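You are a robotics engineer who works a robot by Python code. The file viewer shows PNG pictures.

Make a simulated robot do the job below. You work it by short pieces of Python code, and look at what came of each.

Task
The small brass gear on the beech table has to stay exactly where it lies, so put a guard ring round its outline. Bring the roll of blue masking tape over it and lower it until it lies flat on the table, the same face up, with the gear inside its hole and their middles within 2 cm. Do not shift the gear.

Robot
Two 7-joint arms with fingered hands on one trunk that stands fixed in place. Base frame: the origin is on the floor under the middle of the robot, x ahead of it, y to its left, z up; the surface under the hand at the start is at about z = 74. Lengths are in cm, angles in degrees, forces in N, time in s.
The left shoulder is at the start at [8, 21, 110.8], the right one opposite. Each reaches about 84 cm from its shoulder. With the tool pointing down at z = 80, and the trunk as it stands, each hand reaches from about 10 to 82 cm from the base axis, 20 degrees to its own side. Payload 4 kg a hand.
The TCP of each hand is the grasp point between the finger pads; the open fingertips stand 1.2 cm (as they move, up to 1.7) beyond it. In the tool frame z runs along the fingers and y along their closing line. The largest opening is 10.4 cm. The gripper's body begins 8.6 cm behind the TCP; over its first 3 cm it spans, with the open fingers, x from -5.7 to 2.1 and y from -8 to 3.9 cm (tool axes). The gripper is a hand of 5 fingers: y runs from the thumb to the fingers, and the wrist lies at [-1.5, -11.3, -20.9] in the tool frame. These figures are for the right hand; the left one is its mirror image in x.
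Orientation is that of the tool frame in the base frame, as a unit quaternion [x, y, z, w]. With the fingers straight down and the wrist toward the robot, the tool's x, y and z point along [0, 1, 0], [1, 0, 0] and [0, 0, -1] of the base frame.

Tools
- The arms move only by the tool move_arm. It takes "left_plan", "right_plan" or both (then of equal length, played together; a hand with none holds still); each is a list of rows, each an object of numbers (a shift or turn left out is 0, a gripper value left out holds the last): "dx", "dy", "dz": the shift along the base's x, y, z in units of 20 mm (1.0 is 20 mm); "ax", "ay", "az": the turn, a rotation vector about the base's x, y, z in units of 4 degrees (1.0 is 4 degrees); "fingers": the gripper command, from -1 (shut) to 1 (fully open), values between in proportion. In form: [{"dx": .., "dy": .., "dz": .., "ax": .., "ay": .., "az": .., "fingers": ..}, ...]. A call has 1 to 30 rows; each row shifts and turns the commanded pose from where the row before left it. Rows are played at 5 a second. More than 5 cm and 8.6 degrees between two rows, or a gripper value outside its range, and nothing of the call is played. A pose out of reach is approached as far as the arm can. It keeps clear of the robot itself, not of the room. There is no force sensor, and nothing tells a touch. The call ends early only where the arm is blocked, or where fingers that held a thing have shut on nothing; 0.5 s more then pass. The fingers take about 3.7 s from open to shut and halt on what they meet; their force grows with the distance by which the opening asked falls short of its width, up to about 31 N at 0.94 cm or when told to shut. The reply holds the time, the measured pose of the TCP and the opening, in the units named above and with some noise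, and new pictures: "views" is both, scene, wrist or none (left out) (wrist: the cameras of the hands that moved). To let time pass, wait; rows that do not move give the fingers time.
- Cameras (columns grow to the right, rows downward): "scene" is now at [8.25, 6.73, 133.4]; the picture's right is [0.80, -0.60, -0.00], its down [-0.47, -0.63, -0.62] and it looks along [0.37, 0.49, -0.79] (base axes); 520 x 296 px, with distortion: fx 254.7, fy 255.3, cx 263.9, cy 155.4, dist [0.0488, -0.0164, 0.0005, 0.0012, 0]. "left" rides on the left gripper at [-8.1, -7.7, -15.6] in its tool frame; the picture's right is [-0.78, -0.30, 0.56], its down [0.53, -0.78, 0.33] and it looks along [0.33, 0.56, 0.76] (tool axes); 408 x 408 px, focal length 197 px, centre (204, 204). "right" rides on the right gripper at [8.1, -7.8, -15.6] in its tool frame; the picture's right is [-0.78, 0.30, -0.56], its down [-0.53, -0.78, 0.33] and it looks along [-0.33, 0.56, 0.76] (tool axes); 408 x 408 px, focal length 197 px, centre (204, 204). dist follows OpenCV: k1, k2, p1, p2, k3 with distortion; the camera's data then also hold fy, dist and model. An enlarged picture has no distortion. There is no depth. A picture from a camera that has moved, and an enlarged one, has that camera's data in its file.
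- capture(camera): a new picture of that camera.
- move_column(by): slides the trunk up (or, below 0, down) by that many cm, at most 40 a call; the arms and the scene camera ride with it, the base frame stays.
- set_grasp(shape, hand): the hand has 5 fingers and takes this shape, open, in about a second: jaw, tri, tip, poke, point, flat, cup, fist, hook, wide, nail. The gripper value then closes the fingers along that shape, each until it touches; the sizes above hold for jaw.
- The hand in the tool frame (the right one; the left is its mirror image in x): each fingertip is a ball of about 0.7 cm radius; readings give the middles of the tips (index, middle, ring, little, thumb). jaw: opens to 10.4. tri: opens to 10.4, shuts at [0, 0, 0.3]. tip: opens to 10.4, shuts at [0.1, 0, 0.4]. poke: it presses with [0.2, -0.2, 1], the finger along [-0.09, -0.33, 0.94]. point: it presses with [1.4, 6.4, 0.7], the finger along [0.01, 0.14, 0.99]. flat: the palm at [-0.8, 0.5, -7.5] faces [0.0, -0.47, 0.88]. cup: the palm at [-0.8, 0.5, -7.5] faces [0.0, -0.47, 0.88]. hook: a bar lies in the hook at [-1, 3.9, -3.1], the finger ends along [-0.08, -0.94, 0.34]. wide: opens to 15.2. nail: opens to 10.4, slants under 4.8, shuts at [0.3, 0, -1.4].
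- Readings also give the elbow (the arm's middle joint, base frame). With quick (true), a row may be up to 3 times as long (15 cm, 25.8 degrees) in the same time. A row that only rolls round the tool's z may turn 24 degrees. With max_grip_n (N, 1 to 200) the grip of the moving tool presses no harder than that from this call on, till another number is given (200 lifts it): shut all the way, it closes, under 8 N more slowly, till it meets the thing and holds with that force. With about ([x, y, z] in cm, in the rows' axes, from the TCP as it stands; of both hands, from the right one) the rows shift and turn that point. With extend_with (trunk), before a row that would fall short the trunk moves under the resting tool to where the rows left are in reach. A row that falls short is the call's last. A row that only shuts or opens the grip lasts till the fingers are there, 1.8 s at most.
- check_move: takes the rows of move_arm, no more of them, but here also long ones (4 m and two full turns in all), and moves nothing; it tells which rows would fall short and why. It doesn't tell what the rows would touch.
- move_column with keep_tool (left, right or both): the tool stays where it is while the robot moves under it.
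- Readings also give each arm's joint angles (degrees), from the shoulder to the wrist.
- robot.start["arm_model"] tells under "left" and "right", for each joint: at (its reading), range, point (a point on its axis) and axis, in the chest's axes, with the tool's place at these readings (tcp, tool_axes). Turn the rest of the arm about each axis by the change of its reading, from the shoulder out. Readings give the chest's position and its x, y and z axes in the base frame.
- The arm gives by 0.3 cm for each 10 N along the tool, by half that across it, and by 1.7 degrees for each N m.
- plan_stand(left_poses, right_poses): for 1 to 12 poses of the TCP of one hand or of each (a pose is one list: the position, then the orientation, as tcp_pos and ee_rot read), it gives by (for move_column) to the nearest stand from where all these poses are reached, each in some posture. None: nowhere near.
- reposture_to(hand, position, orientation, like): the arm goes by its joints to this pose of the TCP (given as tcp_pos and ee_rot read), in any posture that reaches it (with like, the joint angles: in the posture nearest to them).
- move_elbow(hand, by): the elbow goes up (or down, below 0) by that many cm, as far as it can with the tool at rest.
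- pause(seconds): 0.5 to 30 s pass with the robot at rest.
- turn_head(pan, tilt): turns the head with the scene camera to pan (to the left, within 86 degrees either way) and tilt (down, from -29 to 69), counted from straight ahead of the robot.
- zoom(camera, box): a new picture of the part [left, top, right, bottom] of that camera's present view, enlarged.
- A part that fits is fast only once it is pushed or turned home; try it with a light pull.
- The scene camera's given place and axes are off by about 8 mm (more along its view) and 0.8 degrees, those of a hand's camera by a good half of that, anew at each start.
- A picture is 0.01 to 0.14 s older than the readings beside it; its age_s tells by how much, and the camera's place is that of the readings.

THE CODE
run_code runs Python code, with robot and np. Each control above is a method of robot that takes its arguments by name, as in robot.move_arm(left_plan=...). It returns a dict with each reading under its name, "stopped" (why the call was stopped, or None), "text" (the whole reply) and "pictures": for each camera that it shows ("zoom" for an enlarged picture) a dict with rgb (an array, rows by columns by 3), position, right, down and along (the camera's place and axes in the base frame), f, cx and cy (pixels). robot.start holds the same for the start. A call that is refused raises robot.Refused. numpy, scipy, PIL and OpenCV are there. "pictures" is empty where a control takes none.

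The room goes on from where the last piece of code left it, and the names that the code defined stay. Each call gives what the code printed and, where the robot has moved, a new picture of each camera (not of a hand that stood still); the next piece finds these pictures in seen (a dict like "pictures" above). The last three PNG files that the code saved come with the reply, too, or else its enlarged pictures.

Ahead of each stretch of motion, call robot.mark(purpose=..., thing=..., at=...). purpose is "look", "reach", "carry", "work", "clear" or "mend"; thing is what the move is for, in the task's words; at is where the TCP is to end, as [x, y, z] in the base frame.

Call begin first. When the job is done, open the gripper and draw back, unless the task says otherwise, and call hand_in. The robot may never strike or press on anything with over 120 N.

Request:
begin()

```text
The code runs in /workdir/runs/start0.
time_s: 0.0
left_tcp_pos: [39.25, 44.75, 98.44]
left_ee_rot: [0.707, 0.707, -0.001, 0.0]
left_finger_gap: 10.35
left_shape: jaw
left_fingertips: [[-0.6, 5.84, 0.33], [1.11, 5.96, 0.39], [2.73, 6.02, -0.02], [4.32, 5.72, -1.87], [-0.04, -5.93, 0.25]]
left_joint angles: [71.0, 55.7, -23.6, 105.5, 55.2, -115.4, -8.7]
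left_elbow: [14.93, 43.85, 92.17]
right_tcp_pos: [57.14, 0.3, 103.2]
right_ee_rot: [0.707, 0.707, -0.001, 0.0]
right_finger_gap: 10.39
right_shape: jaw
right_fingertips: [[0.52, 5.84, 0.28], [-1.1, 5.93, 0.46], [-2.82, 5.93, 0.06], [-4.26, 5.66, -1.85], [-0.01, -5.93, 0.19]]
right_joint angles: [-12.8, 71.9, -23.3, 77.3, 6.6, -112.9, 31.8]
right_elbow: [35.3, -15.73, 99.78]
trunk travel left (down, up): [-48.3, 35.7]
chest position: [0.23, 0.19, 110.79]
chest axes: [[1.0, 0.0, -0.0026], [0.0, 1.0, -0.0015], [0.0026, 0.0015, 1.0]]
head pan, tilt: [53.1, 51.9]
at 0 s; pictures: scene, right, left
```

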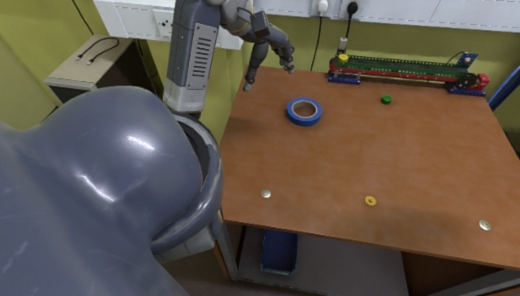

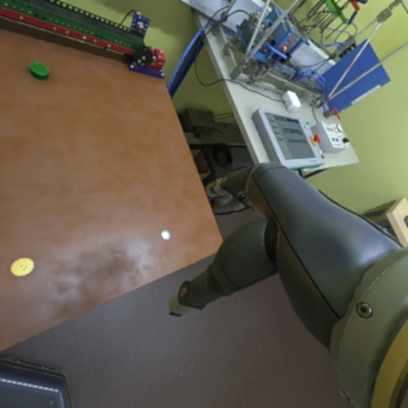

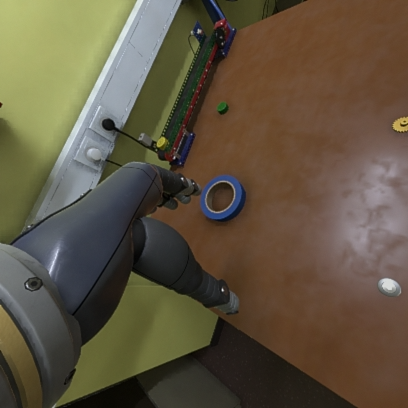

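```python
import json
s=robot.start
for k,v in s.items():
    if k not in('pictures','text'): print(k, v)
for c,p in s['pictures'].items():
    print(c,{k:v for k,v in p.items() if k!='rgb'})
z1=robot.zoom(camera='scene',box=[274,85,334,140])
z2=robot.zoom(camera='scene',box=[345,180,395,222])
z3=robot.zoom(camera='left',box=[188,164,258,234])
for z in (z1,z2,z3):
    p=z['pictures']['zoom']; print({k:v for k,v in p.items() if k!='rgb'}, p['rgb'].shape)
```

```text
stopped None
time_s 0.0
left_tcp_pos [39.25, 44.75, 98.44]
left_ee_rot [0.707, 0.707, -0.001, 0.0]
left_finger_gap 10.35
left_shape jaw
left_fingertips [[-0.6, 5.84, 0.33], [1.11, 5.96, 0.39], [2.73, 6.02, -0.02], [4.32, 5.72, -1.87], [-0.04, -5.93, 0.25]]
left_joint angles [71.0, 55.7, -23.6, 105.5, 55.2, -115.4, -8.7]
left_elbow [14.93, 43.85, 92.17]
right_tcp_pos [57.14, 0.3, 103.2]
right_ee_rot [0.707, 0.707, -0.001, 0.0]
right_finger_gap 10.39
right_shape jaw
right_fingertips [[0.52, 5.84, 0.28], [-1.1, 5.93, 0.46], [-2.82, 5.93, 0.06], [-4.26, 5.66, -1.85], [-0.01, -5.93, 0.19]]
right_joint angles [-12.8, 71.9, -23.3, 77.3, 6.6, -112.9, 31.8]
right_elbow [35.3, -15.73, 99.78]
trunk travel left (down, up) [-48.3, 35.7]
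chest position [0.23, 0.19, 110.79]
chest axes [[1.0, 0.0, -0.0026], [0.0, 1.0, -0.0015], [0.0026, 0.0015, 1.0]]
head pan, tilt [53.1, 51.9]
arm_model {'left': {'at': [71.04, 55.73, -23.58, 105.46, 55.21, -115.37, -8.69], 'range': [[-107.0, 107.0], [-66.0, 124.0], [-147.0, 147.0], [2.0, 147.0], [-164.0, 164.0], [-115.0, 115.0], [-172.0, 172.0]], 'point': [[7.7, 20.83, 7.06], [7.72, 20.84, 0.06], [10.15, 27.88, -4.99], [14.73, 43.59, -18.3], [18.26, 43.2, -9.16], [27.49, 45.96, 8.83], [31.72, 45.97, 3.25]], 'axis': [[-0.0026, -0.0015, 1.0], [0.9457, -0.325, 0.0019], [-0.27, -0.7824, 0.5612], [0.7944, -0.5104, -0.3293], [-0.4524, -0.1355, -0.8815], [0.1204, -0.9886, 0.0901], [-0.6045, -0.001, 0.7966]], 'slides': [False, False, False, False, False, False, False], 'tcp': [38.91, 44.49, -12.06], 'tool_axes': [[-0.0001, 1.0, 0.0012], [1.0, 0.0001, 0.0034], [0.0034, 0.0012, -1.0]]}, 'right': {'at': [-12.8, 71.85, -23.33, 77.27, 6.57, -112.86, 31.76], 'range': [[-107.0, 107.0], [-66.0, 124.0], [-147.0, 147.0], [2.0, 147.0], [-164.0, 164.0], [-115.0, 115.0], [-172.0, 172.0]], 'point': [[7.7, -21.17, 7.0], [7.72, -21.16, 0.0], [16.06, -19.26, -2.78], [35.16, -15.73, -11.01], [37.17, -11.3, -2.5], [45.1, -1.43, 13.5], [49.33, -1.42, 7.93]], 'axis': [[0.0026, 0.0015, -1.0], [0.2215, -0.9752, -0.0009], [0.9274, 0.211, -0.3088], [0.3227, -0.8687, 0.3758], [0.3886, 0.4837, 0.7842], [0.4194, -0.8507, 0.3169], [0.605, 0.0017, -0.7962]], 'slides': [False, False, False, False, False, False, False], 'tcp': [56.53, 0.11, -7.37], 'tool_axes': [[-0.0003, 1.0, 0.0019], [1.0, 0.0003, 0.004], [0.004, 0.0019, -1.0]]}}
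scene {'position': array([  8.25,   6.73, 133.4 ]), 'right': array([ 0.7995, -0.6006, -0.0012]), 'down': array([-0.4739, -0.6297, -0.6156]), 'along': array([ 0.369 ,  0.4927, -0.7881]), 'f': 254.7, 'cx': 263.9, 'cy': 155.4, 'fy': 255.3, 'dist': array([ 0.0488, -0.0164,  0.0005,  0.0012,  0.    ]), 'model': 'radial', 'age_s': 0.117}
right {'position': array([ 49.25,   8.62, 118.66]), 'right': array([ 0.296 , -0.7768,  0.5559]), 'down': array([-0.7779, -0.5337, -0.3317]), 'along': array([ 0.5543, -0.3343, -0.7623]), 'f': 197.3, 'cx': 204.0, 'cy': 204.0, 'age_s': 0.102}
left {'position': array([ 31.7 ,  36.68, 113.94]), 'right': array([-0.2974, -0.7769, -0.5549]), 'down': array([-0.7775,  0.5344, -0.3317]), 'along': array([ 0.5543,  0.3327, -0.763 ]), 'f': 197.3, 'cx': 204.0, 'cy': 204.0, 'age_s': 0.1}
{'position': array([  8.25,   6.73, 133.4 ]), 'right': array([ 0.7995, -0.6006, -0.0012]), 'down': array([-0.4739, -0.6297, -0.6156]), 'along': array([ 0.369 ,  0.4927, -0.7881]), 'f': 1375.3, 'cx': 44.5, 'cy': 377.9, 'age_s': 0.117} (295, 520, 3)
{'position': array([  8.25,   6.73, 133.4 ]), 'right': array([ 0.7995, -0.6006, -0.0012]), 'down': array([-0.4739, -0.6297, -0.6156]), 'along': array([ 0.369 ,  0.4927, -0.7881]), 'f': 1802.4, 'cx': -482.2, 'cy': -171.1, 'age_s': 0.117} (295, 520, 3)
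{'position': array([ 31.7 ,  36.68, 113.94]), 'right': array([-0.2974, -0.7769, -0.5549]), 'down': array([-0.7775,  0.5344, -0.3317]), 'along': array([ 0.5543,  0.3327, -0.763 ]), 'f': 1149.8, 'cx': 93.3, 'cy': 233.1, 'age_s': 0.1} (408, 408, 3)
at 0 s; pictures: 002_zoom.png, 003_zoom.png, 004_zoom.png
```

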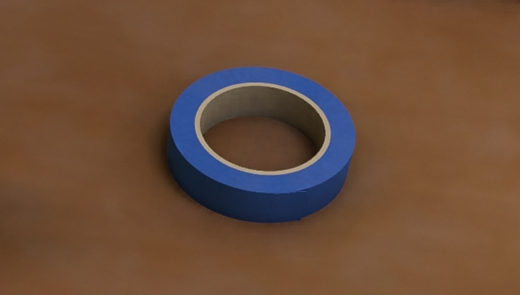

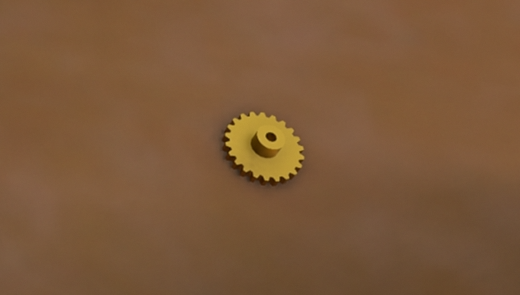

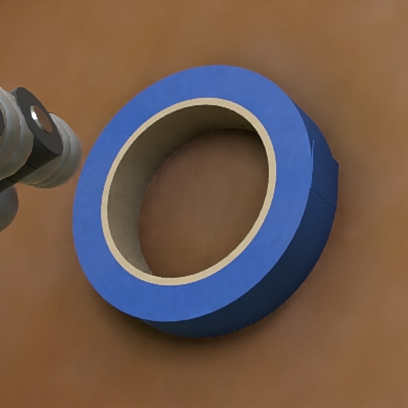

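```python
z4=robot.zoom(camera='right',box=[0,237,60,297])
z5=robot.zoom(camera='left',box=[348,94,408,154])
z6=robot.zoom(camera='scene',box=[200,30,520,280])
Z={i+1:z['pictures']['zoom'] for i,z in enumerate((z1,z2,z3,z4,z5,z6))}
for i in (4,5,6): print({k:v for k,v in Z[i].items() if k!='rgb'})
```

```text
{'position': array([ 49.25,   8.62, 118.66]), 'right': array([ 0.296 , -0.7768,  0.5559]), 'down': array([-0.7779, -0.5337, -0.3317]), 'along': array([ 0.5543, -0.3343, -0.7623]), 'f': 1341.4, 'cx': 1387.2, 'cy': -224.4, 'age_s': 0.102}
{'position': array([ 31.7 ,  36.68, 113.94]), 'right': array([-0.2974, -0.7769, -0.5549]), 'down': array([-0.7775,  0.5344, -0.3317]), 'along': array([ 0.5543,  0.3327, -0.763 ]), 'f': 1341.4, 'cx': -979.2, 'cy': 748.0, 'age_s': 0.1}
{'position': array([  8.25,   6.73, 133.4 ]), 'right': array([ 0.7995, -0.6006, -0.0012]), 'down': array([-0.4739, -0.6297, -0.6156]), 'along': array([ 0.369 ,  0.4927, -0.7881]), 'f': 305.3, 'cx': 195.1, 'cy': 148.1, 'age_s': 0.117}
at 0 s; pictures: 005_zoom.png, 006_zoom.png, 007_zoom.png
```

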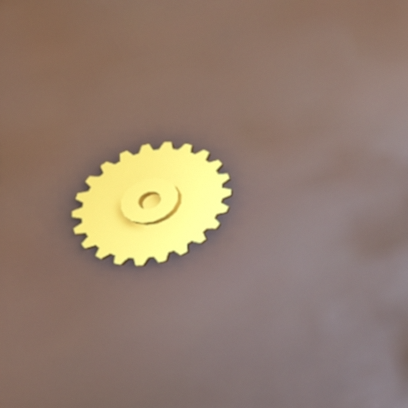

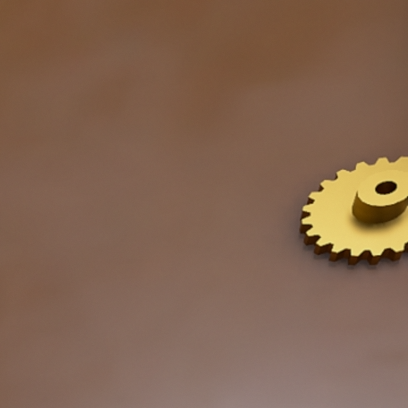

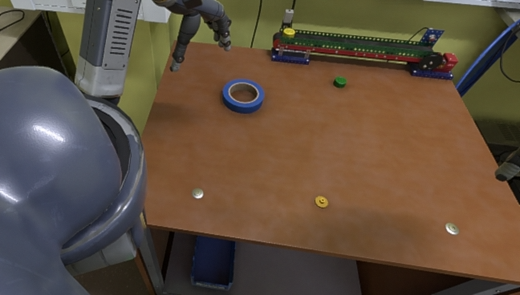

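```python
import cv2
from scipy.spatial.transform import Rotation as R
from scipy.optimize import least_squares
def ray(p,u,v):
    if 'dist' in p and p.get('dist') is not None and np.any(p['dist']):
        K=np.array([[p['f'],0,p['cx']],[0,p.get('fy',p['f']),p['cy']],[0,0,1.]])
        x,y=cv2.undistortPoints(np.array([[[u,v]]],float),K,np.array(p['dist']))[0,0]
    else: x,y=(u-p['cx'])/p['f'],(v-p['cy'])/p['f']
    d=np.array(p['along'])+x*np.array(p['right'])+y*np.array(p['down'])
    return np.array(p['position'],float),d/np.linalg.norm(d)
def onz(p,u,v,z):
    o,d=ray(p,u,v); return o+d*(z-o[2])/d[2]
def tri(rs):
    A=np.zeros((3,3));b=np.zeros(3)
    for o,d in rs:
        M=np.eye(3)-np.outer(d,d);A+=M;b+=M@o
    x=np.linalg.solve(A,b)
    return x,[np.linalg.norm(np.cross(x-o,d)) for o,d in rs]
def proj(p,X):
    X=np.atleast_2d(X)-np.array(p['position'])
    c=np.stack([X@p['right'],X@p['down'],X@p['along']],1)
    if 'dist' in p and p.get('dist') is not None and np.any(p['dist']):
        K=np.array([[p['f'],0,p['cx']],[0,p.get('fy',p['f']),p['cy']],[0,0,1.]])
        return cv2.projectPoints(c,np.zeros(3),np.zeros(3),K,np.array(p['dist']))[0][:,0]
    return np.stack([p['cx']+p['f']*c[:,0]/c[:,2],p['cy']+p['f']*c[:,1]/c[:,2]],1)
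rs=[ray(Z[2],271,136.5),ray(Z[4],150,200),ray(Z[5],386,188)]
print('gear hub top',tri(rs)); print(tri(rs[1:]),tri(rs[:2]))
def edges(p):
    im=p['rgb'].astype(np.uint8); hsv=cv2.cvtColor(im,cv2.COLOR_RGB2HSV)
    m=((hsv[...,0]>100)&(hsv[...,0]<125)&(hsv[...,1]>90)).astype(np.uint8)
    cs,h=cv2.findContours(m,cv2.RETR_CCOMP,cv2.CHAIN_APPROX_NONE)
    cs=sorted(cs,key=lambda c:-cv2.contourArea(c))
    return cs[0][:,0].astype(float),cs[1][:,0].astype(float)
def circ(P):
    A=np.c_[2*P[:,:2],np.ones(len(P))];b=(P[:,:2]**2).sum(1)
    s=np.linalg.lstsq(A,b,rcond=None)[0];r=np.sqrt(s[2]+s[0]**2+s[1]**2)
    return s[:2],r,np.std(np.linalg.norm(P[:,:2]-s[:2],axis=1))
for z in (75,76,76.5,77,78):
    for i in (1,3):
        o,inn=edges(Z[i])
        print(z,i,circ(np.array([onz(Z[i],u,v,z) for u,v in inn])))
```

```text
gear hub top (array([49.93639616, 15.20392447, 75.12435064]), [np.float64(0.9789552133607058), np.float64(0.4464529250306359), np.float64(0.7562982941582572)])
(array([50.1853619 , 15.09992901, 76.11241921]), [np.float64(0.1768555866901077), np.float64(0.17685558669011756)]) (array([50.41901128, 15.76734385, 72.82535622]), [np.float64(0.06187790449394304), np.float64(0.06187790449394642)])
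75 1 (array([58.53357233, 51.03089669]), np.float64(4.355106126745819), np.float64(0.04470443711064209))
75 3 (array([59.19688109, 48.97850926]), np.float64(4.325564191071224), np.float64(0.01661263879568482))
76 1 (array([57.67255226, 50.27231969]), np.float64(4.2805323916981255), np.float64(0.043938950173815806))
76 3 (array([58.49074649, 48.66267698]), np.float64(4.214481392122775), np.float64(0.016186017357685996))
76.5 1 (array([57.24204222, 49.89303119]), np.float64(4.243245524174888), np.float64(0.04355620670540306))
76.5 3 (array([58.1376792 , 48.50476083]), np.float64(4.158939992648389), np.float64(0.01597270663868599))
77 1 (array([56.81153218, 49.5137427 ]), np.float64(4.205958656651728), np.float64(0.04317346323699))
77 3 (array([57.7846119 , 48.34684469]), np.float64(4.10339859317317), np.float64(0.015759395919686416))
78 1 (array([55.95051211, 48.7551657 ]), np.float64(4.1313849216044405), np.float64(0.04240797630016366))
78 3 (array([57.0784773, 48.0310124]), np.float64(3.992315794225613), np.float64(0.015332774481687413))
at 0 s; pictures: none, as the robot has not moved
```

```python
from PIL import Image
def zm(cam,u,v,h=25):
    W,H=(520,296) if cam=='scene' else (408,408)
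    l=min(max(u-h,0),W-2*h);t=min(max(v-h,0),H-2*h)
    return robot.zoom(camera=cam,box=[int(l),int(t),int(l+2*h),int(t+2*h)])['pictures']['zoom']
L={}
L['s_green']=zm('scene',386,100,22);L['s_d1']=zm('scene',266,194,22);L['s_d2']=zm('scene',485,225,22)
L['l_green']=zm('left',222,107,32);L['l_d1']=zm('left',389,287,32)
L['r_green']=zm('right',39,70,32);L['r_d2']=zm('right',166,235,32)
Image.fromarray(np.vstack([L[k]['rgb'] for k in('s_green','s_d1','s_d2')]).astype(np.uint8)).save('a.png')
Image.fromarray(np.vstack([np.hstack([L[k]['rgb'] for k in('l_green','l_d1')]),np.hstack([L[k]['rgb'] for k in('r_green','r_d2')])]).astype(np.uint8)).save('b.png')
```

```text
at 0 s; pictures: a.png, b.png
```

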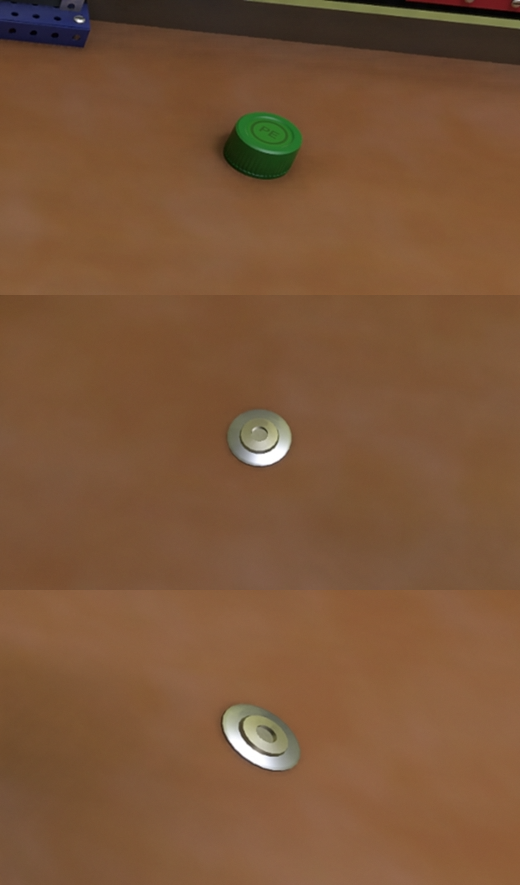

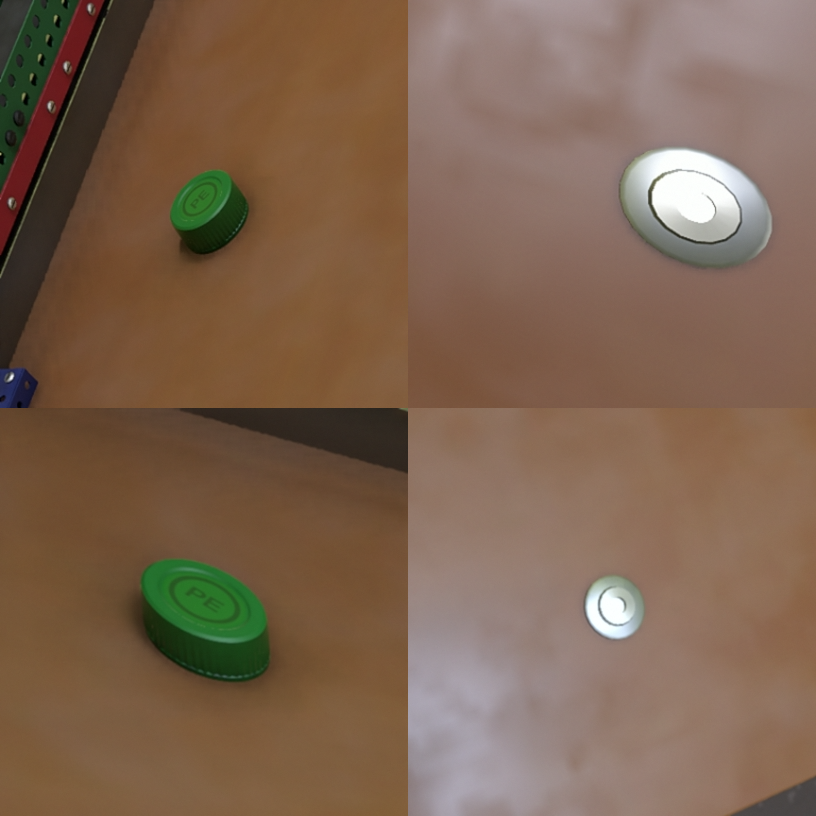

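```python
def corr(p,e):
    q=dict(p);B=np.stack([p['right'],p['down'],p['along']],1)
    B2=B@R.from_rotvec(np.radians(e[3:])).as_matrix()
    q['position']=np.array(p['position'])+B@e[:3]
    q['right'],q['down'],q['along']=B2.T
    return q
def rollc(p,z=76.5):
    o,inn=edges(p);c,r,_=circ(np.array([onz(p,u,v,z) for u,v in inn]));return proj(p,[c[0],c[1],z])[0]
obs=[('s',Z[2],'gear',(271,136.5)),('r',Z[4],'gear',(150,200)),('l',Z[5],'gear',(386,188)),
('s',L['s_green'],'green',(269,132)),('l',L['l_green'],'green',(200,199)),('r',L['r_green'],'green',(204,192)),
('s',L['s_d1'],'d1',(259.5,139)),('l',L['l_d1'],'d1',(697-408,207)),
('s',L['s_d2'],'d2',(266,144)),('r',L['r_d2'],'d2',(618-408,605-408)),
('s',Z[1],'roll',rollc(Z[1])),('l',Z[3],'roll',rollc(Z[3]))]
names=['gear','green','d1','d2','roll']
rings=[('s',Z[1],edges(Z[1])[1][::20]),('l',Z[3],edges(Z[3])[1][::20])]
def bundle(obs,rings):
    X0=np.array([tri([ray(p,*uv) for c,p,n,uv in obs if n==nm])[0] for nm in names])
    def f(x):
        E={c:x[6*i:6*i+6] for i,c in enumerate('slr')};X=dict(zip(names,x[18:-1].reshape(-1,3)))
        r=[]
        for c,p,n,uv in obs: r+=list((proj(corr(p,E[c]),X[n])[0]-uv)/1.5)
        for c,p,pts in rings:
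            q=corr(p,E[c]);r+=[(np.linalg.norm(onz(q,u,v,X['roll'][2])-X['roll'])-x[-1])/0.04 for u,v in pts]
        r+=list(E['s']/np.array([.45,.45,.7,.5,.5,.5]))
        for c in 'lr': r+=list(E[c]/np.array([.27,.27,.4,.3,.3,.3]))
        r.append((X['d1'][2]-X['d2'][2])/0.1)
        return np.array(r)
    s_=least_squares(f,np.r_[np.zeros(18),X0.ravel(),4.2]);x=s_.x
    sd=np.sqrt(np.diag(np.linalg.inv(s_.jac.T@s_.jac)))
    print('cost',s_.cost);print(x[:18].reshape(3,6).round(2))
    for n,v,d in zip(names,x[18:-1].reshape(-1,3),sd[18:-1].reshape(-1,3)):print(n,v.round(2),d.round(2))
    print(x[-1])
    return {c:x[6*i:6*i+6] for i,c in enumerate('slr')},dict(zip(names,x[18:-1].reshape(-1,3)))
E,X=bundle(obs,rings)
q=corr(Z[3],E['l']);C=X['roll']
o,inn=edges(Z[3]);P=np.array([onz(q,u,v,C[2]) for u,v in o]);rr=np.linalg.norm(P-C,axis=1)
print('outer r',np.percentile(rr,[5,15,25,40]))
im=np.ascontiguousarray(cv2.resize(Z[3]['rgb'].astype(np.uint8),None,fx=2,fy=2))
t=np.linspace(0,2*np.pi,90);Ro=np.percentile(rr,20)
for r_,dz,col in((Ro,0,(255,0,0)),(Ro,-2.4,(0,255,0)),(3.81,0,(255,0,0)),(3.81,-2.4,(0,255,0))):
    for u,v in proj(q,C+np.c_[r_*np.cos(t),r_*np.sin(t),dz+0*t]): cv2.circle(im,(int(2*u+1),int(2*v+1)),1,col,-1)
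Image.fromarray(im).save('a.png')
```

```text
cost 13.606046198666707
[[ 0.7  -0.36  0.56 -0.58  0.45 -0.99]
 [-0.16  0.28 -0.11 -0.37 -0.14  0.12]
 [ 0.13  0.21  0.13 -0.46  0.28  0.07]]
gear [50.22 14.87 74.9 ] [0.31 0.24 0.57]
green [85.46 37.22 75.38] [0.71 0.34 0.64]
d1 [29.8  32.34 74.29] [0.24 0.24 0.57]
d2 [67.36 -5.03 74.28] [0.48 0.41 0.58]
roll [57.95 49.12 76.17] [0.4  0.39 0.58]
4.19805675738568
outer r [5.58471154 5.59783533 5.60732473 5.62364128]
at 0 s; pictures: a.png
```

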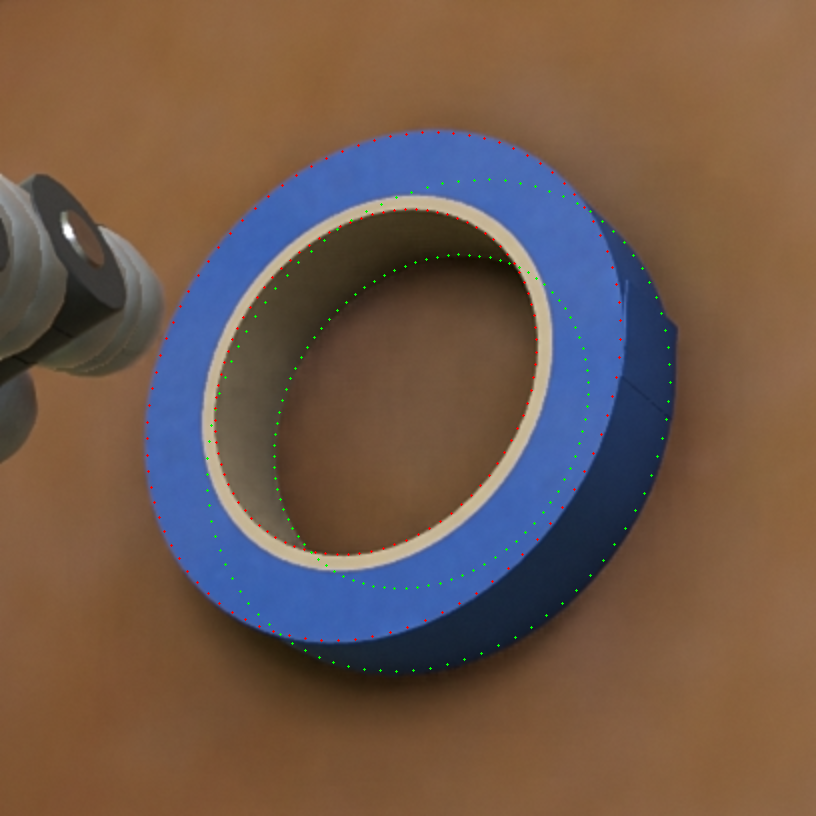

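```python
def rows_from(pts,start,fing=None):
    out=[];prev=np.array(start,float)
    for p in pts:
        d=(np.array(p)-prev)/2;prev=np.array(p,float)
        r={'dx':float(d[0]),'dy':float(d[1]),'dz':float(d[2])}
        if fing is not None:r['fingers']=fing
        out.append(r)
    return out
st=np.array(s['left_tcp_pos'])
c=robot.check_move(left_plan=rows_from([[58,48.7,83],[58,48.7,75.3],[58,48.7,81],[50.2,14.5,81],[50.2,14.5,75.3]],st))
print(c['text'])
print('tab',onz(q,338,164,73.9)-C, onz(q,314,141,76.2)-C)
```

```text
every row is in reach
left fingertips at the last pose, as now bent (base frame): [[56.1, 13.8, 75.0], [56.2, 15.5, 74.9], [56.3, 17.2, 75.3], [56.0, 18.7, 77.2], [44.4, 14.4, 75.1]]
tab [-1.67446924 -5.64576213 -2.26626683] [-1.61719353 -5.64278087  0.03373317]
at 0 s; pictures: scene
```

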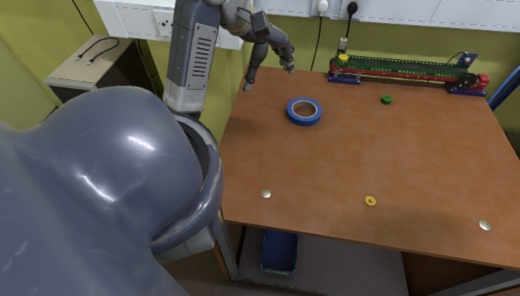

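```python
def bez(P,n):
    P=np.array(P,float);out=[]
    for k in range(1,n+1):
        t=k/n;t=t*t*(3-2*t)*0.7+0.3*t;Q=P.copy()
        while len(Q)>1:Q=Q[:-1]*(1-t)+Q[1:]*t
        out.append(Q[0])
    return out
robot.mark(purpose='reach',thing='roll of blue masking tape',at=[58.0,48.7,75.3])
r=robot.set_grasp(shape='wide',hand='left')
print(r['left_fingertips'],r['left_finger_gap'])
st=np.array(r['left_tcp_pos']);goal=np.array([58.0,48.7,81.0])
r=robot.move_arm(left_plan=rows_from(bez([st,[57,48.5,93],goal],11),st,1.0),views='none')
print(r['text'])
za=robot.zoom(camera='left',box=[130,130,330,330])['pictures']['zoom']
```

```text
[[-0.55, 8.08, -1.36], [1.01, 8.16, -1.25], [2.78, 7.9, -1.35], [4.53, 7.47, -3.4], [0.02, -8.36, -1.41]] 15.02
time_s: 4.1
left_tcp_pos: [58.12, 48.65, 81.15]
left_ee_rot: [0.707, 0.707, -0.002, 0.0]
left_finger_gap: 15.16
left_shape: wide
left_fingertips: [[-0.61, 8.29, -1.38], [1.15, 8.33, -1.21], [2.81, 8.38, -1.68], [4.58, 7.81, -3.79], [-0.05, -8.33, -1.54]]
left_joint angles: [57.9, 54.6, -41.9, 63.3, 46.9, -71.3, -19.7]
left_elbow: [19.25, 41.5, 92.29]
right_tcp_pos: [57.14, 0.25, 103.23]
right_ee_rot: [0.707, 0.707, -0.001, 0.0]
right_finger_gap: 10.39
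right_shape: jaw
right_fingertips: [[0.52, 5.84, 0.28], [-1.1, 5.93, 0.46], [-2.82, 5.93, 0.06], [-4.26, 5.66, -1.85], [-0.01, -5.93, 0.19]]
right_joint angles: [-12.8, 71.9, -23.3, 77.4, 6.6, -113.0, 31.7]
right_elbow: [35.3, -15.73, 99.78]
left joints allow a turn about the tool's z of: [60.0, -130.0]
trunk travel left (down, up): [-48.3, 35.7]
chest position: [0.28, 0.2, 110.81]
chest axes: [[1.0, 0.0, -0.003], [0.0, 1.0, -0.0015], [0.003, 0.0015, 1.0]]
head pan, tilt: [53.1, 51.9]
at 4 s; pictures: scene, left, 019_zoom.png
```

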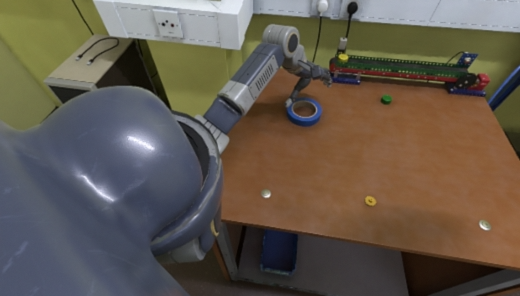

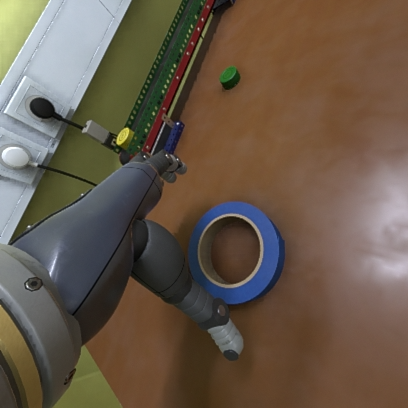

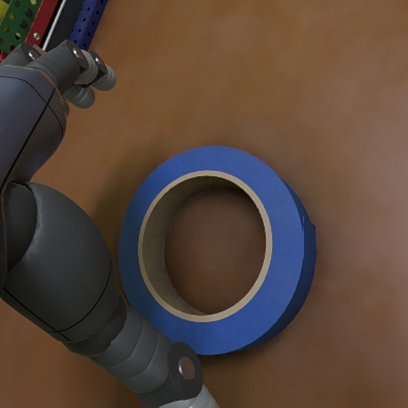

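```python
L['l2_green']=zm('left',230,77,32)
Image.fromarray(L['l2_green']['rgb'].astype(np.uint8)).save('a.png')
for z in (75.8,76.2,76.4,76.8):
    for p in (za,Z[3]):
        o,inn=edges(p)
        print(z,circ(np.array([onz(p,u,v,z) for u,v in inn])),circ(np.array([onz(corr(p,E['l']),u,v,z) for u,v in inn])))
```

```text
75.8 (array([58.35221077, 48.93328937]), np.float64(4.326975270563722), np.float64(0.02024121685479965)) (array([58.03456259, 49.33737932]), np.float64(4.345697849623566), np.float64(0.021923355436933113))
75.8 (array([58.63197341, 48.72584343]), np.float64(4.236697951912433), np.float64(0.016271341645285653)) (array([58.21398128, 49.24044179]), np.float64(4.2361101894393824), np.float64(0.014362102822700696))
76.2 (array([58.1989278 , 48.77345665]), np.float64(4.243884050774374), np.float64(0.019852523300218843)) (array([57.88347635, 49.17498121]), np.float64(4.262557873627866), np.float64(0.021503927462915344))
76.2 (array([58.34951957, 48.59951052]), np.float64(4.192264832332154), np.float64(0.016100693070085895)) (array([57.9340454 , 49.11148127]), np.float64(4.191774140461767), np.float64(0.014211785936291842))
76.4 (array([58.12228631, 48.69354028]), np.float64(4.2023384408790605), np.float64(0.01965817652292854)) (array([57.80793323, 49.09378216]), np.float64(4.220987885630115), np.float64(0.021294213475906404))
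76.4 (array([58.20829265, 48.53634406]), np.float64(4.170048272542951), np.float64(0.016015368782485884)) (array([57.79407746, 49.04700101]), np.float64(4.169606115974479), np.float64(0.01413662749308746))
76.8 (array([57.96900334, 48.53370755]), np.float64(4.119247221088748), np.float64(0.019269482968347743)) (array([57.656847  , 48.93138405]), np.float64(4.1378479096353695), np.float64(0.02087478550188913))
76.8 (array([57.92583882, 48.41001115]), np.float64(4.125615152963547), np.float64(0.01584472020728638)) (array([57.51414158, 48.91804049]), np.float64(4.125270066996902), np.float64(0.01398631060667873))
at 4 s; pictures: a.png
```

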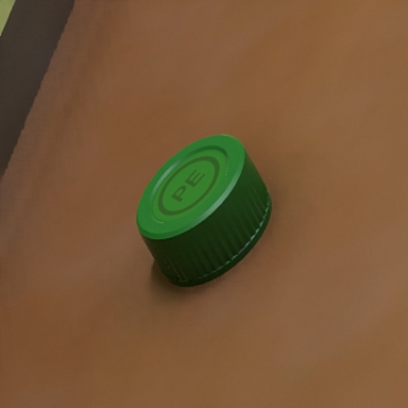

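```python
def fg(g): return 2*g/15.2-1
st=np.array(r['left_tcp_pos']);goal=np.array([57.9,48.5,75.35])
robot.mark(purpose='reach',thing='roll of blue masking tape',at=goal.tolist())
rows=rows_from(bez([st,[57.9,48.5,79],goal],5),st)
for rw,g in zip(rows,(15.2,14.8,14.4,14.0,13.4)): rw['fingers']=fg(g)
r=robot.move_arm(left_plan=rows,views='none')
print(r['stopped'],r['left_tcp_pos'],r['left_finger_gap'],r['left_fingertips'])
if r['stopped'] is None:
    r=robot.move_arm(left_plan=[{'fingers':fg(10.0)}],max_grip_n=18,views='none')
    print(r['text'])
zb=robot.zoom(camera='left',box=[110,130,310,330])['pictures']['zoom']
zc=robot.zoom(camera='scene',box=[264,70,344,140])['pictures']['zoom']
```

```text
None [57.69, 48.5, 75.21] 13.94 [[-0.52, 7.17, -0.74], [1.09, 7.5, -0.64], [2.71, 7.41, -0.97], [4.25, 7.09, -3.01], [0.01, -7.34, -0.66]]
time_s: 7.1
left_tcp_pos: [57.86, 48.42, 75.53]
left_ee_rot: [0.708, 0.707, 0.001, 0.003]
left_finger_gap: 10.85
left_shape: wide
left_fingertips: [[-0.57, 6.13, 0.27], [1.08, 5.68, 0.47], [2.65, 5.41, -0.03], [4.39, 5.35, -1.78], [0.01, -6.13, 0.05]]
left_joint angles: [57.7, 49.2, -42.2, 60.0, 45.5, -64.3, -23.7]
left_elbow: [18.75, 40.08, 90.33]
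right_tcp_pos: [56.93, 0.39, 103.15]
right_ee_rot: [0.707, 0.707, -0.001, 0.0]
right_finger_gap: 10.39
right_shape: jaw
right_fingertips: [[0.52, 5.84, 0.28], [-1.1, 5.93, 0.46], [-2.82, 5.93, 0.06], [-4.26, 5.66, -1.85], [-0.01, -5.93, 0.19]]
right_joint angles: [-12.8, 71.8, -23.3, 77.3, 6.6, -112.9, 31.7]
right_elbow: [35.3, -15.73, 99.78]
left joints allow a turn about the tool's z of: [50.0, -120.0]
trunk travel left (down, up): [-48.3, 35.7]
chest position: [0.24, 0.14, 110.82]
chest axes: [[1.0, -0.0001, -0.0026], [0.0001, 1.0, -0.001], [0.0026, 0.001, 1.0]]
head pan, tilt: [53.1, 51.9]
at 7 s; pictures: scene, left, 024_zoom.png, 025_zoom.png
```

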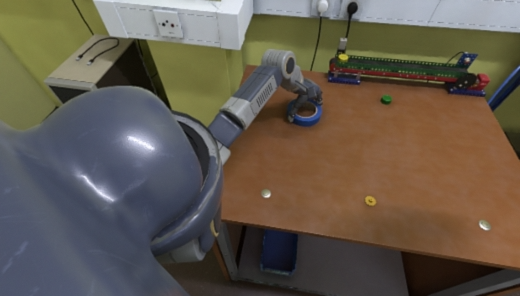

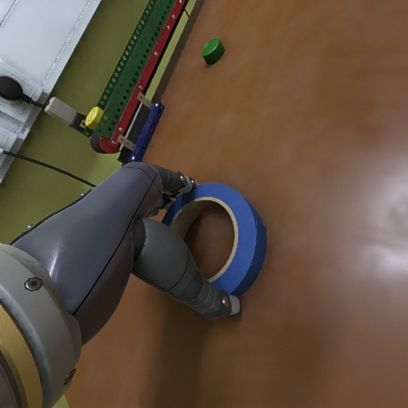

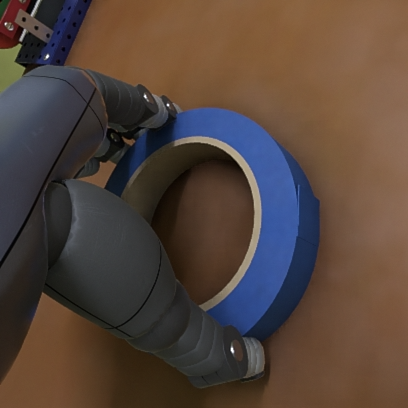

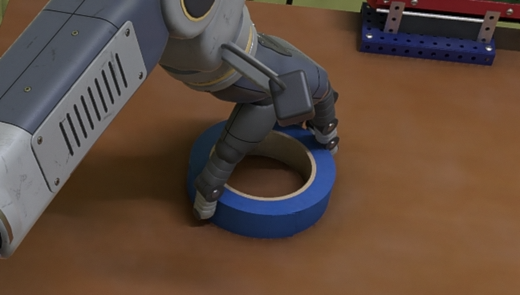

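```python
grasp=dict(r)
st=np.array(r['left_tcp_pos'])
robot.mark(purpose='carry',thing='roll of blue masking tape',at=[50.2,14.8,75.5])
goal=np.array([57.4,46.5,80.5])
r=robot.move_arm(left_plan=rows_from(bez([st,[st[0],st[1],79.5],goal],5),st),views='none')
print(r['stopped'],r['left_tcp_pos'],r['left_ee_rot'],r['left_finger_gap'],r['left_fingertips'])
zd=robot.zoom(camera='left',box=[110,130,310,330])['pictures']['zoom']
ze=robot.zoom(camera='scene',box=[264,55,354,135])['pictures']['zoom']
```

```text
None [57.37, 46.59, 80.25] [0.708, 0.707, -0.003, 0.0] 10.78 [[-0.57, 5.48, 0.39], [1.08, 5.68, 0.47], [2.72, 5.36, 0.01], [4.39, 5.35, -1.78], [0.09, -6.2, -0.02]]
at 9 s; pictures: scene, left, 028_zoom.png, 029_zoom.png
```

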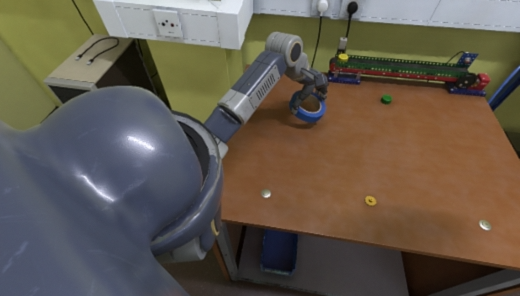

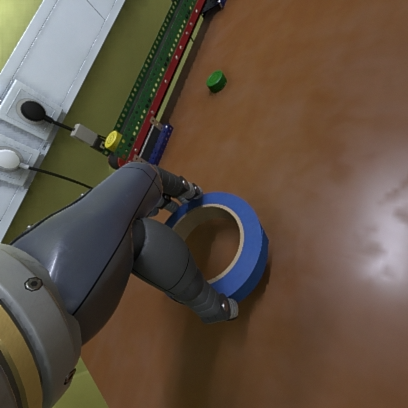

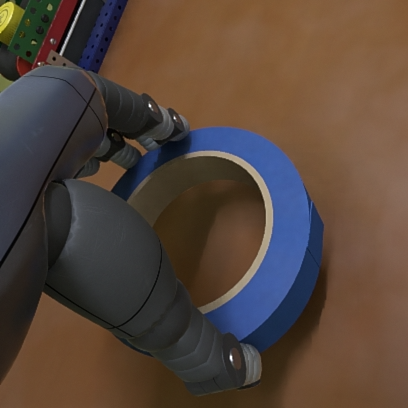

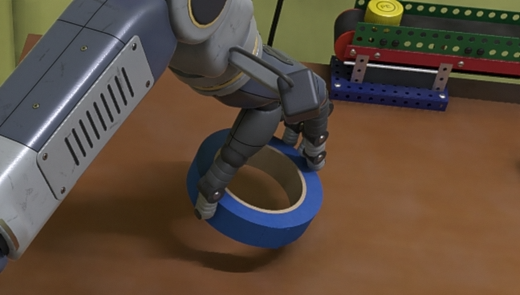

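```python
def tanedge(p):
    im=p['rgb'].astype(np.uint8); hsv=cv2.cvtColor(im,cv2.COLOR_RGB2HSV).astype(int)
    blue=((hsv[...,0]>100)&(hsv[...,0]<125)&(hsv[...,1]>90)&(hsv[...,2]>50))
    tan=((hsv[...,0]>13)&(hsv[...,0]<28)&(hsv[...,1]>35)&(hsv[...,1]<115)&(hsv[...,2]>85))
    b=blue.astype(np.uint8);e=b-cv2.erode(b,np.ones((3,3),np.uint8))
    t=cv2.dilate(cv2.morphologyEx(tan.astype(np.uint8),cv2.MORPH_OPEN,np.ones((2,2),np.uint8)),np.ones((7,7),np.uint8))
    v,u=np.nonzero(e&t);return np.c_[u,v].astype(float)
def fitroll(p,c0,Rr=4.18,name=None):
    pts=tanedge(p);D=np.array([ray(p,u,v)[1] for u,v in pts]);o=np.array(p['position'])
    def f(x):
        n=np.array([x[3],x[4],1.]);n/=np.linalg.norm(n)
        P=o+D*(((x[:3]-o)@n)/(D@n))[:,None]
        return np.linalg.norm(P-x[:3],axis=1)-Rr
    s_=least_squares(f,np.r_[c0,0,0],loss='soft_l1',f_scale=0.05)
    s_=least_squares(f,s_.x,loss='cauchy',f_scale=0.04);x=s_.x
    n=np.array([x[3],x[4],1.]);n/=np.linalg.norm(n)
    if name: draw(p,x[:3],n,name,pts)
    return x[:3],n,np.median(abs(s_.fun)),len(pts)
def draw(p,c,n,name,pts=()):
    im=np.ascontiguousarray(cv2.resize(p['rgb'].astype(np.uint8),None,fx=2,fy=2))
    a=np.cross([0,1,0],n);a/=np.linalg.norm(a);b=np.cross(n,a)
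    for r_,dz,col in((5.58,0,(255,0,0)),(5.58,-2.4,(0,255,0)),(3.8,0,(255,0,0)),(3.8,-2.4,(0,255,0))):
        for u,v in proj(p,c+np.outer(r_*np.cos(t),a)+np.outer(r_*np.sin(t),b)+dz*n): cv2.circle(im,(int(2*u+1),int(2*v+1)),1,col,-1)
    for u,v in pts: im[int(2*v),int(2*u)]=(255,255,0)
    Image.fromarray(im).save(name)
print(fitroll(corr(zb,E['l']),[57.9,48.9,76.5],name='a.png'))
print(fitroll(corr(zd,E['l']),[57.4,47,80],name='b.png'))
print(fitroll(corr(ze,E['s']),[57.4,47,80],name='c.png'))
```

```text
(array([57.76831346, 49.00759879, 76.51624283]), array([ 0.01491577, -0.01114344,  0.99982666]), np.float64(0.013531985986925399), 315)
(array([57.09031351, 47.08881698, 80.60405131]), array([ 0.15758707, -0.19868127,  0.96731177]), np.float64(0.013909666933304088), 319)
(array([54.07164273, 44.7118572 , 83.97680517]), array([ 0.1783288 , -0.21986705,  0.95909192]), np.float64(0.028854244641946636), 145)
at 9 s; pictures: a.png, b.png, c.png
```

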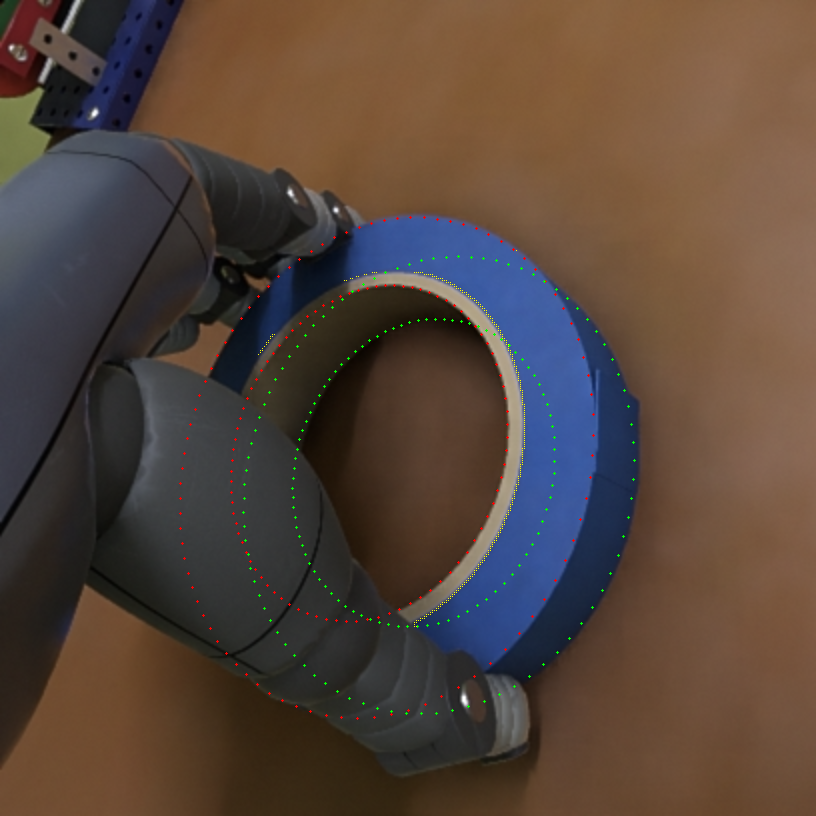

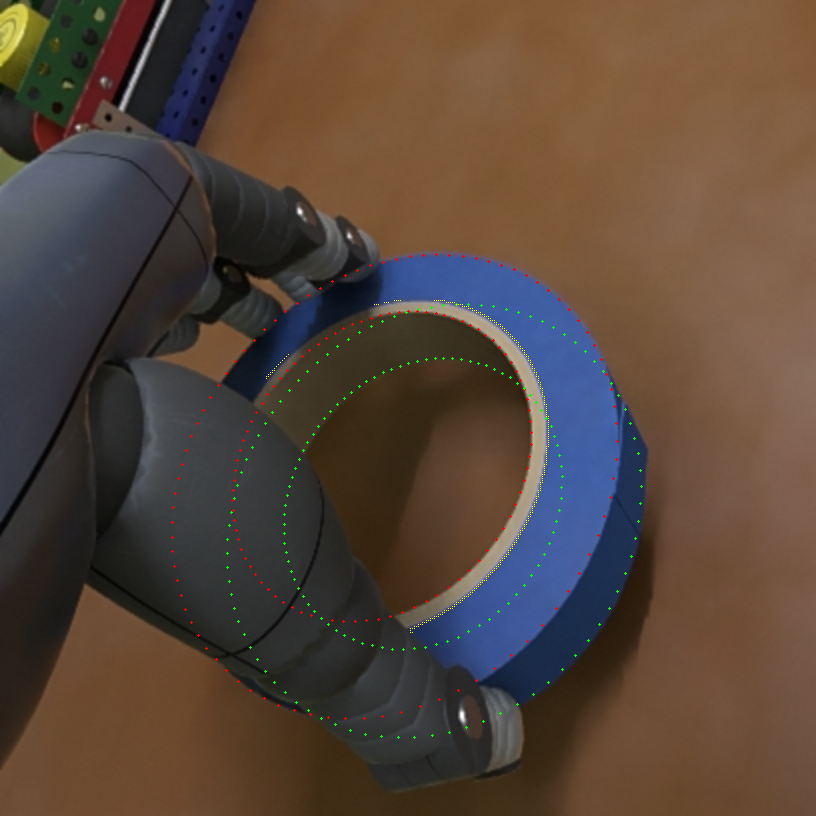

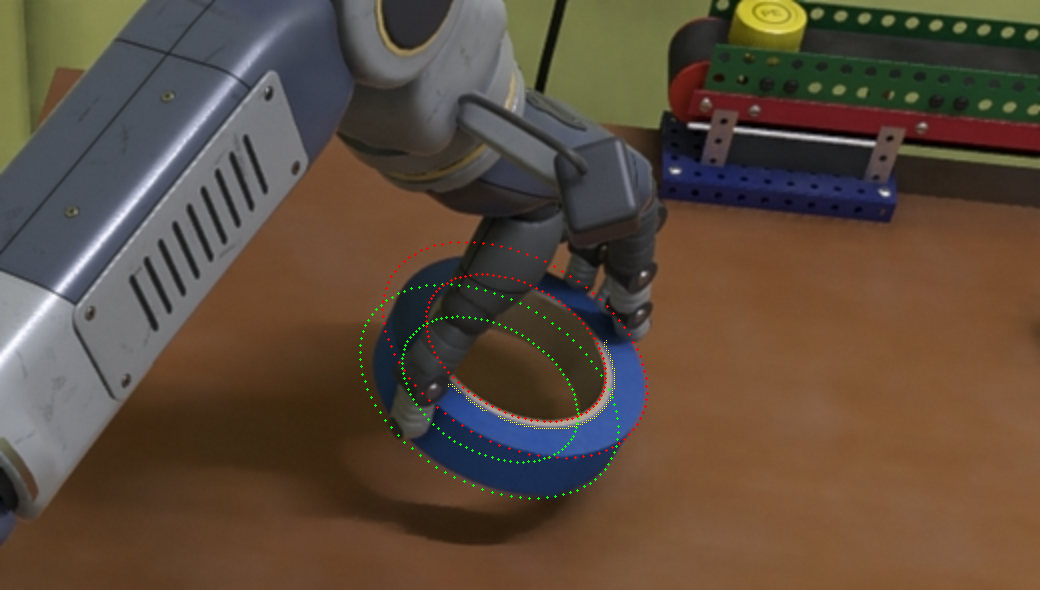

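```python
zf=robot.zoom(camera='left',box=[145,160,225,240])['pictures']['zoom']
zg=robot.zoom(camera='scene',box=[286,88,334,126])['pictures']['zoom']
zh=robot.zoom(camera='left',box=[180,260,260,340])
print(zh['text'])
```

```text
5.10 times; it has an f, cx and cy of its own
at 9 s; pictures: 031_zoom.png, 032_zoom.png, 033_zoom.png
```

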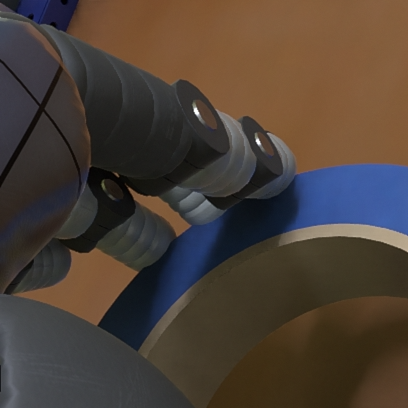

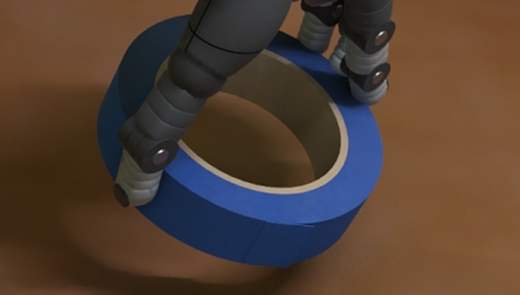

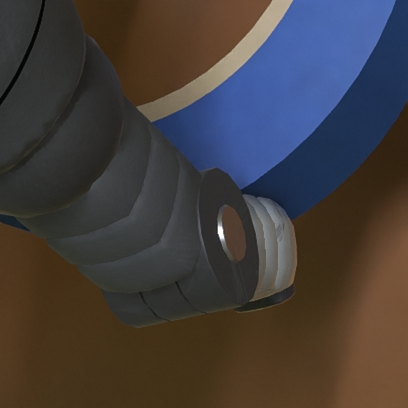

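```python
def tipsW(r):
    return np.array(r['left_tcp_pos'])+R.from_quat(r['left_ee_rot']).apply(np.array(r['left_fingertips']))
def drawtips(p,r,name=None):
    im=np.ascontiguousarray(cv2.resize(p['rgb'].astype(np.uint8),None,fx=2,fy=2))
    for T,col in zip(tipsW(r),((255,0,0),(0,255,0),(255,255,0),(255,0,255),(0,255,255))):
        d=T-p['position'];d/=np.linalg.norm(d);a=np.cross(d,[0,0,1]);a/=np.linalg.norm(a);b=np.cross(d,a)
        for u,v in proj(p,T+0.7*(np.outer(np.cos(t[::2]),a)+np.outer(np.sin(t[::2]),b))): cv2.circle(im,(int(2*u+1),int(2*v+1)),1,col,-1)
    if name: Image.fromarray(im).save(name)
    return im
drawtips(zb,grasp,'a.png');drawtips(zf,r,'b.png');drawtips(corr(zg,E['s']),r,'c.png');
```

```text
at 9 s; pictures: a.png, b.png, c.png
```

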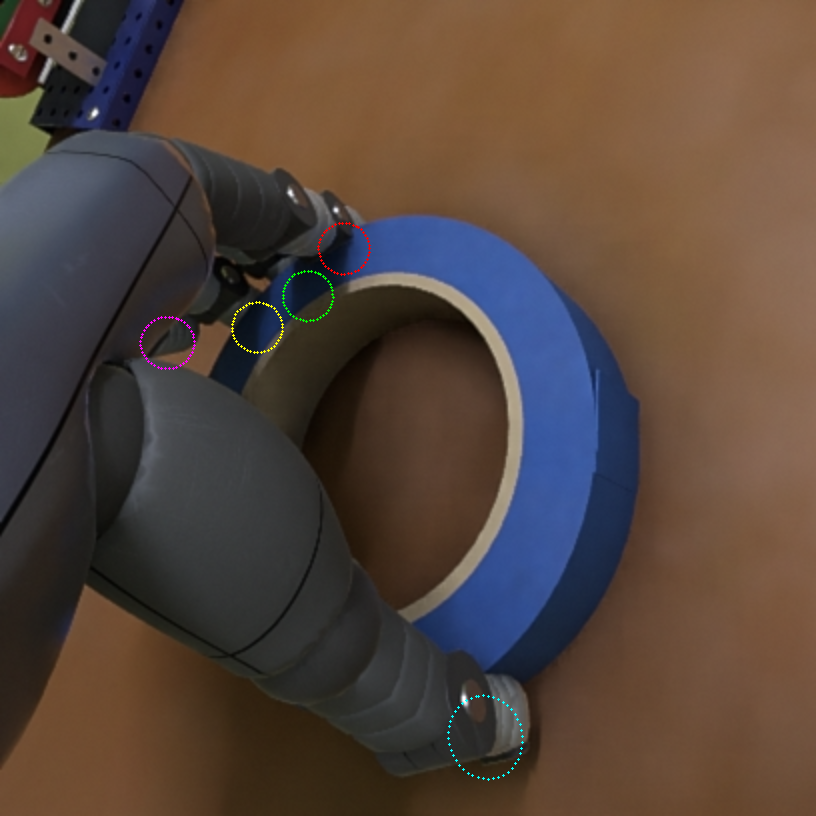

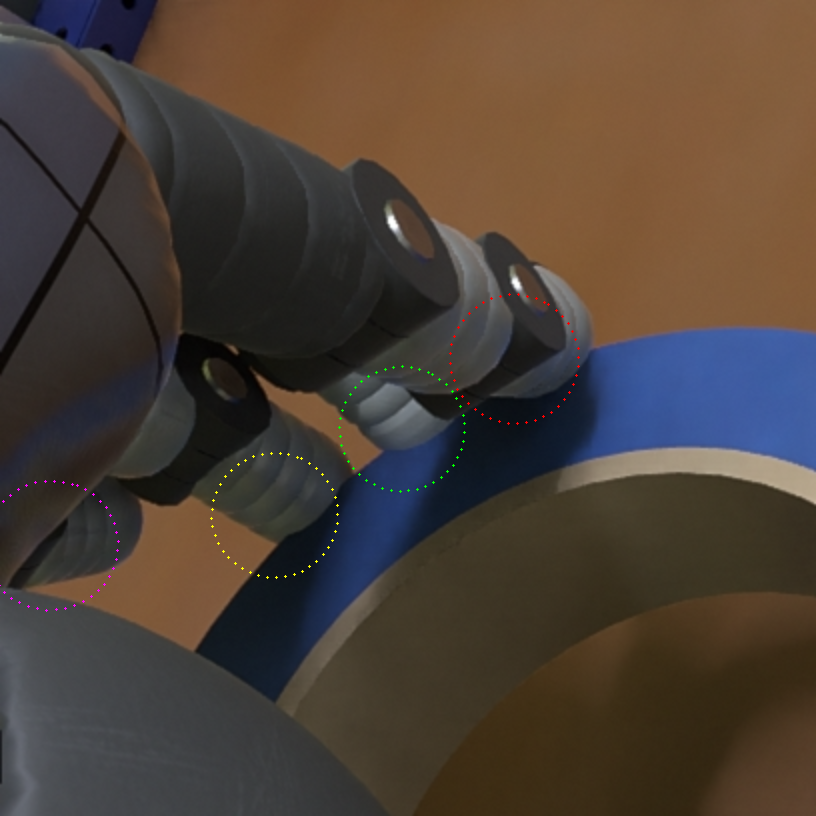

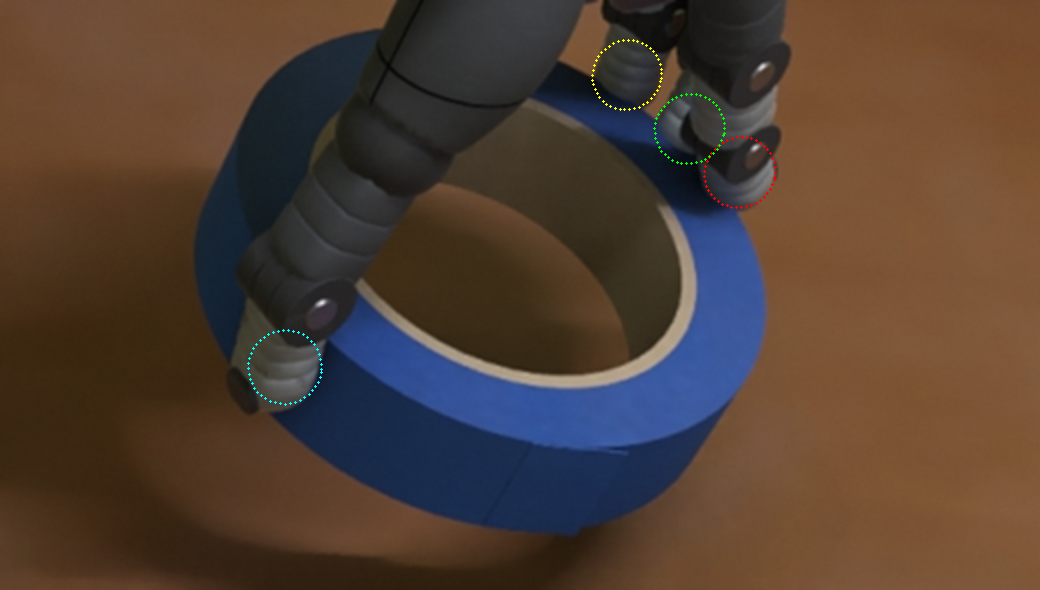

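```python
cR,nR,_,_=fitroll(corr(zd,E['l']),[57.4,47,80])
tcp=np.array(r['left_tcp_pos'])
ax=np.cross(nR,[0,0,1]);rv=ax/np.linalg.norm(ax)*np.degrees(np.arccos(nR[2]))
drop=76.55-cR[2]
wz=np.array([.12,.22,.24,.2,.14,.08]);wr=np.array([.14,.24,.26,.22,.14,0])
rows=[{'dz':float(drop*a/2),'ax':float(rv[0]*b/4),'ay':float(rv[1]*b/4)} for a,b in zip(wz,wr)]
robot.mark(purpose='mend',thing='roll of blue masking tape',at=[57.4,46.6,76.2])
r=robot.move_arm(left_plan=rows,about=(cR-tcp).tolist(),views='none')
print(r['stopped'],r['left_tcp_pos'],r['left_ee_rot'],r['left_finger_gap'],tipsW(r).round(2))
zi=robot.zoom(camera='left',box=[110,130,310,330])['pictures']['zoom']
zj=robot.zoom(camera='scene',box=[270,80,344,136])['pictures']['zoom']
print(fitroll(corr(zi,E['l']),[57.4,47,76.5]))
```

```text
stopped in row 2 (left hand): the held thing left the tool; the commanded pose is now the measured one [57.34, 46.61, 79.61] [0.707, 0.706, -0.004, 0.023] 9.41 [[62.44 46.04 79.28]
 [63.   47.7  79.28]
 [63.06 49.32 79.65]
 [62.74 50.97 81.53]
 [51.93 46.6  79.15]]
(array([56.62872282, 48.30469969, 77.6096654 ]), array([ 0.15533927, -0.0609936 ,  0.98597642]), np.float64(0.01768597200986477), 260)
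at 9 s; pictures: scene, left, 035_zoom.png, 036_zoom.png
```

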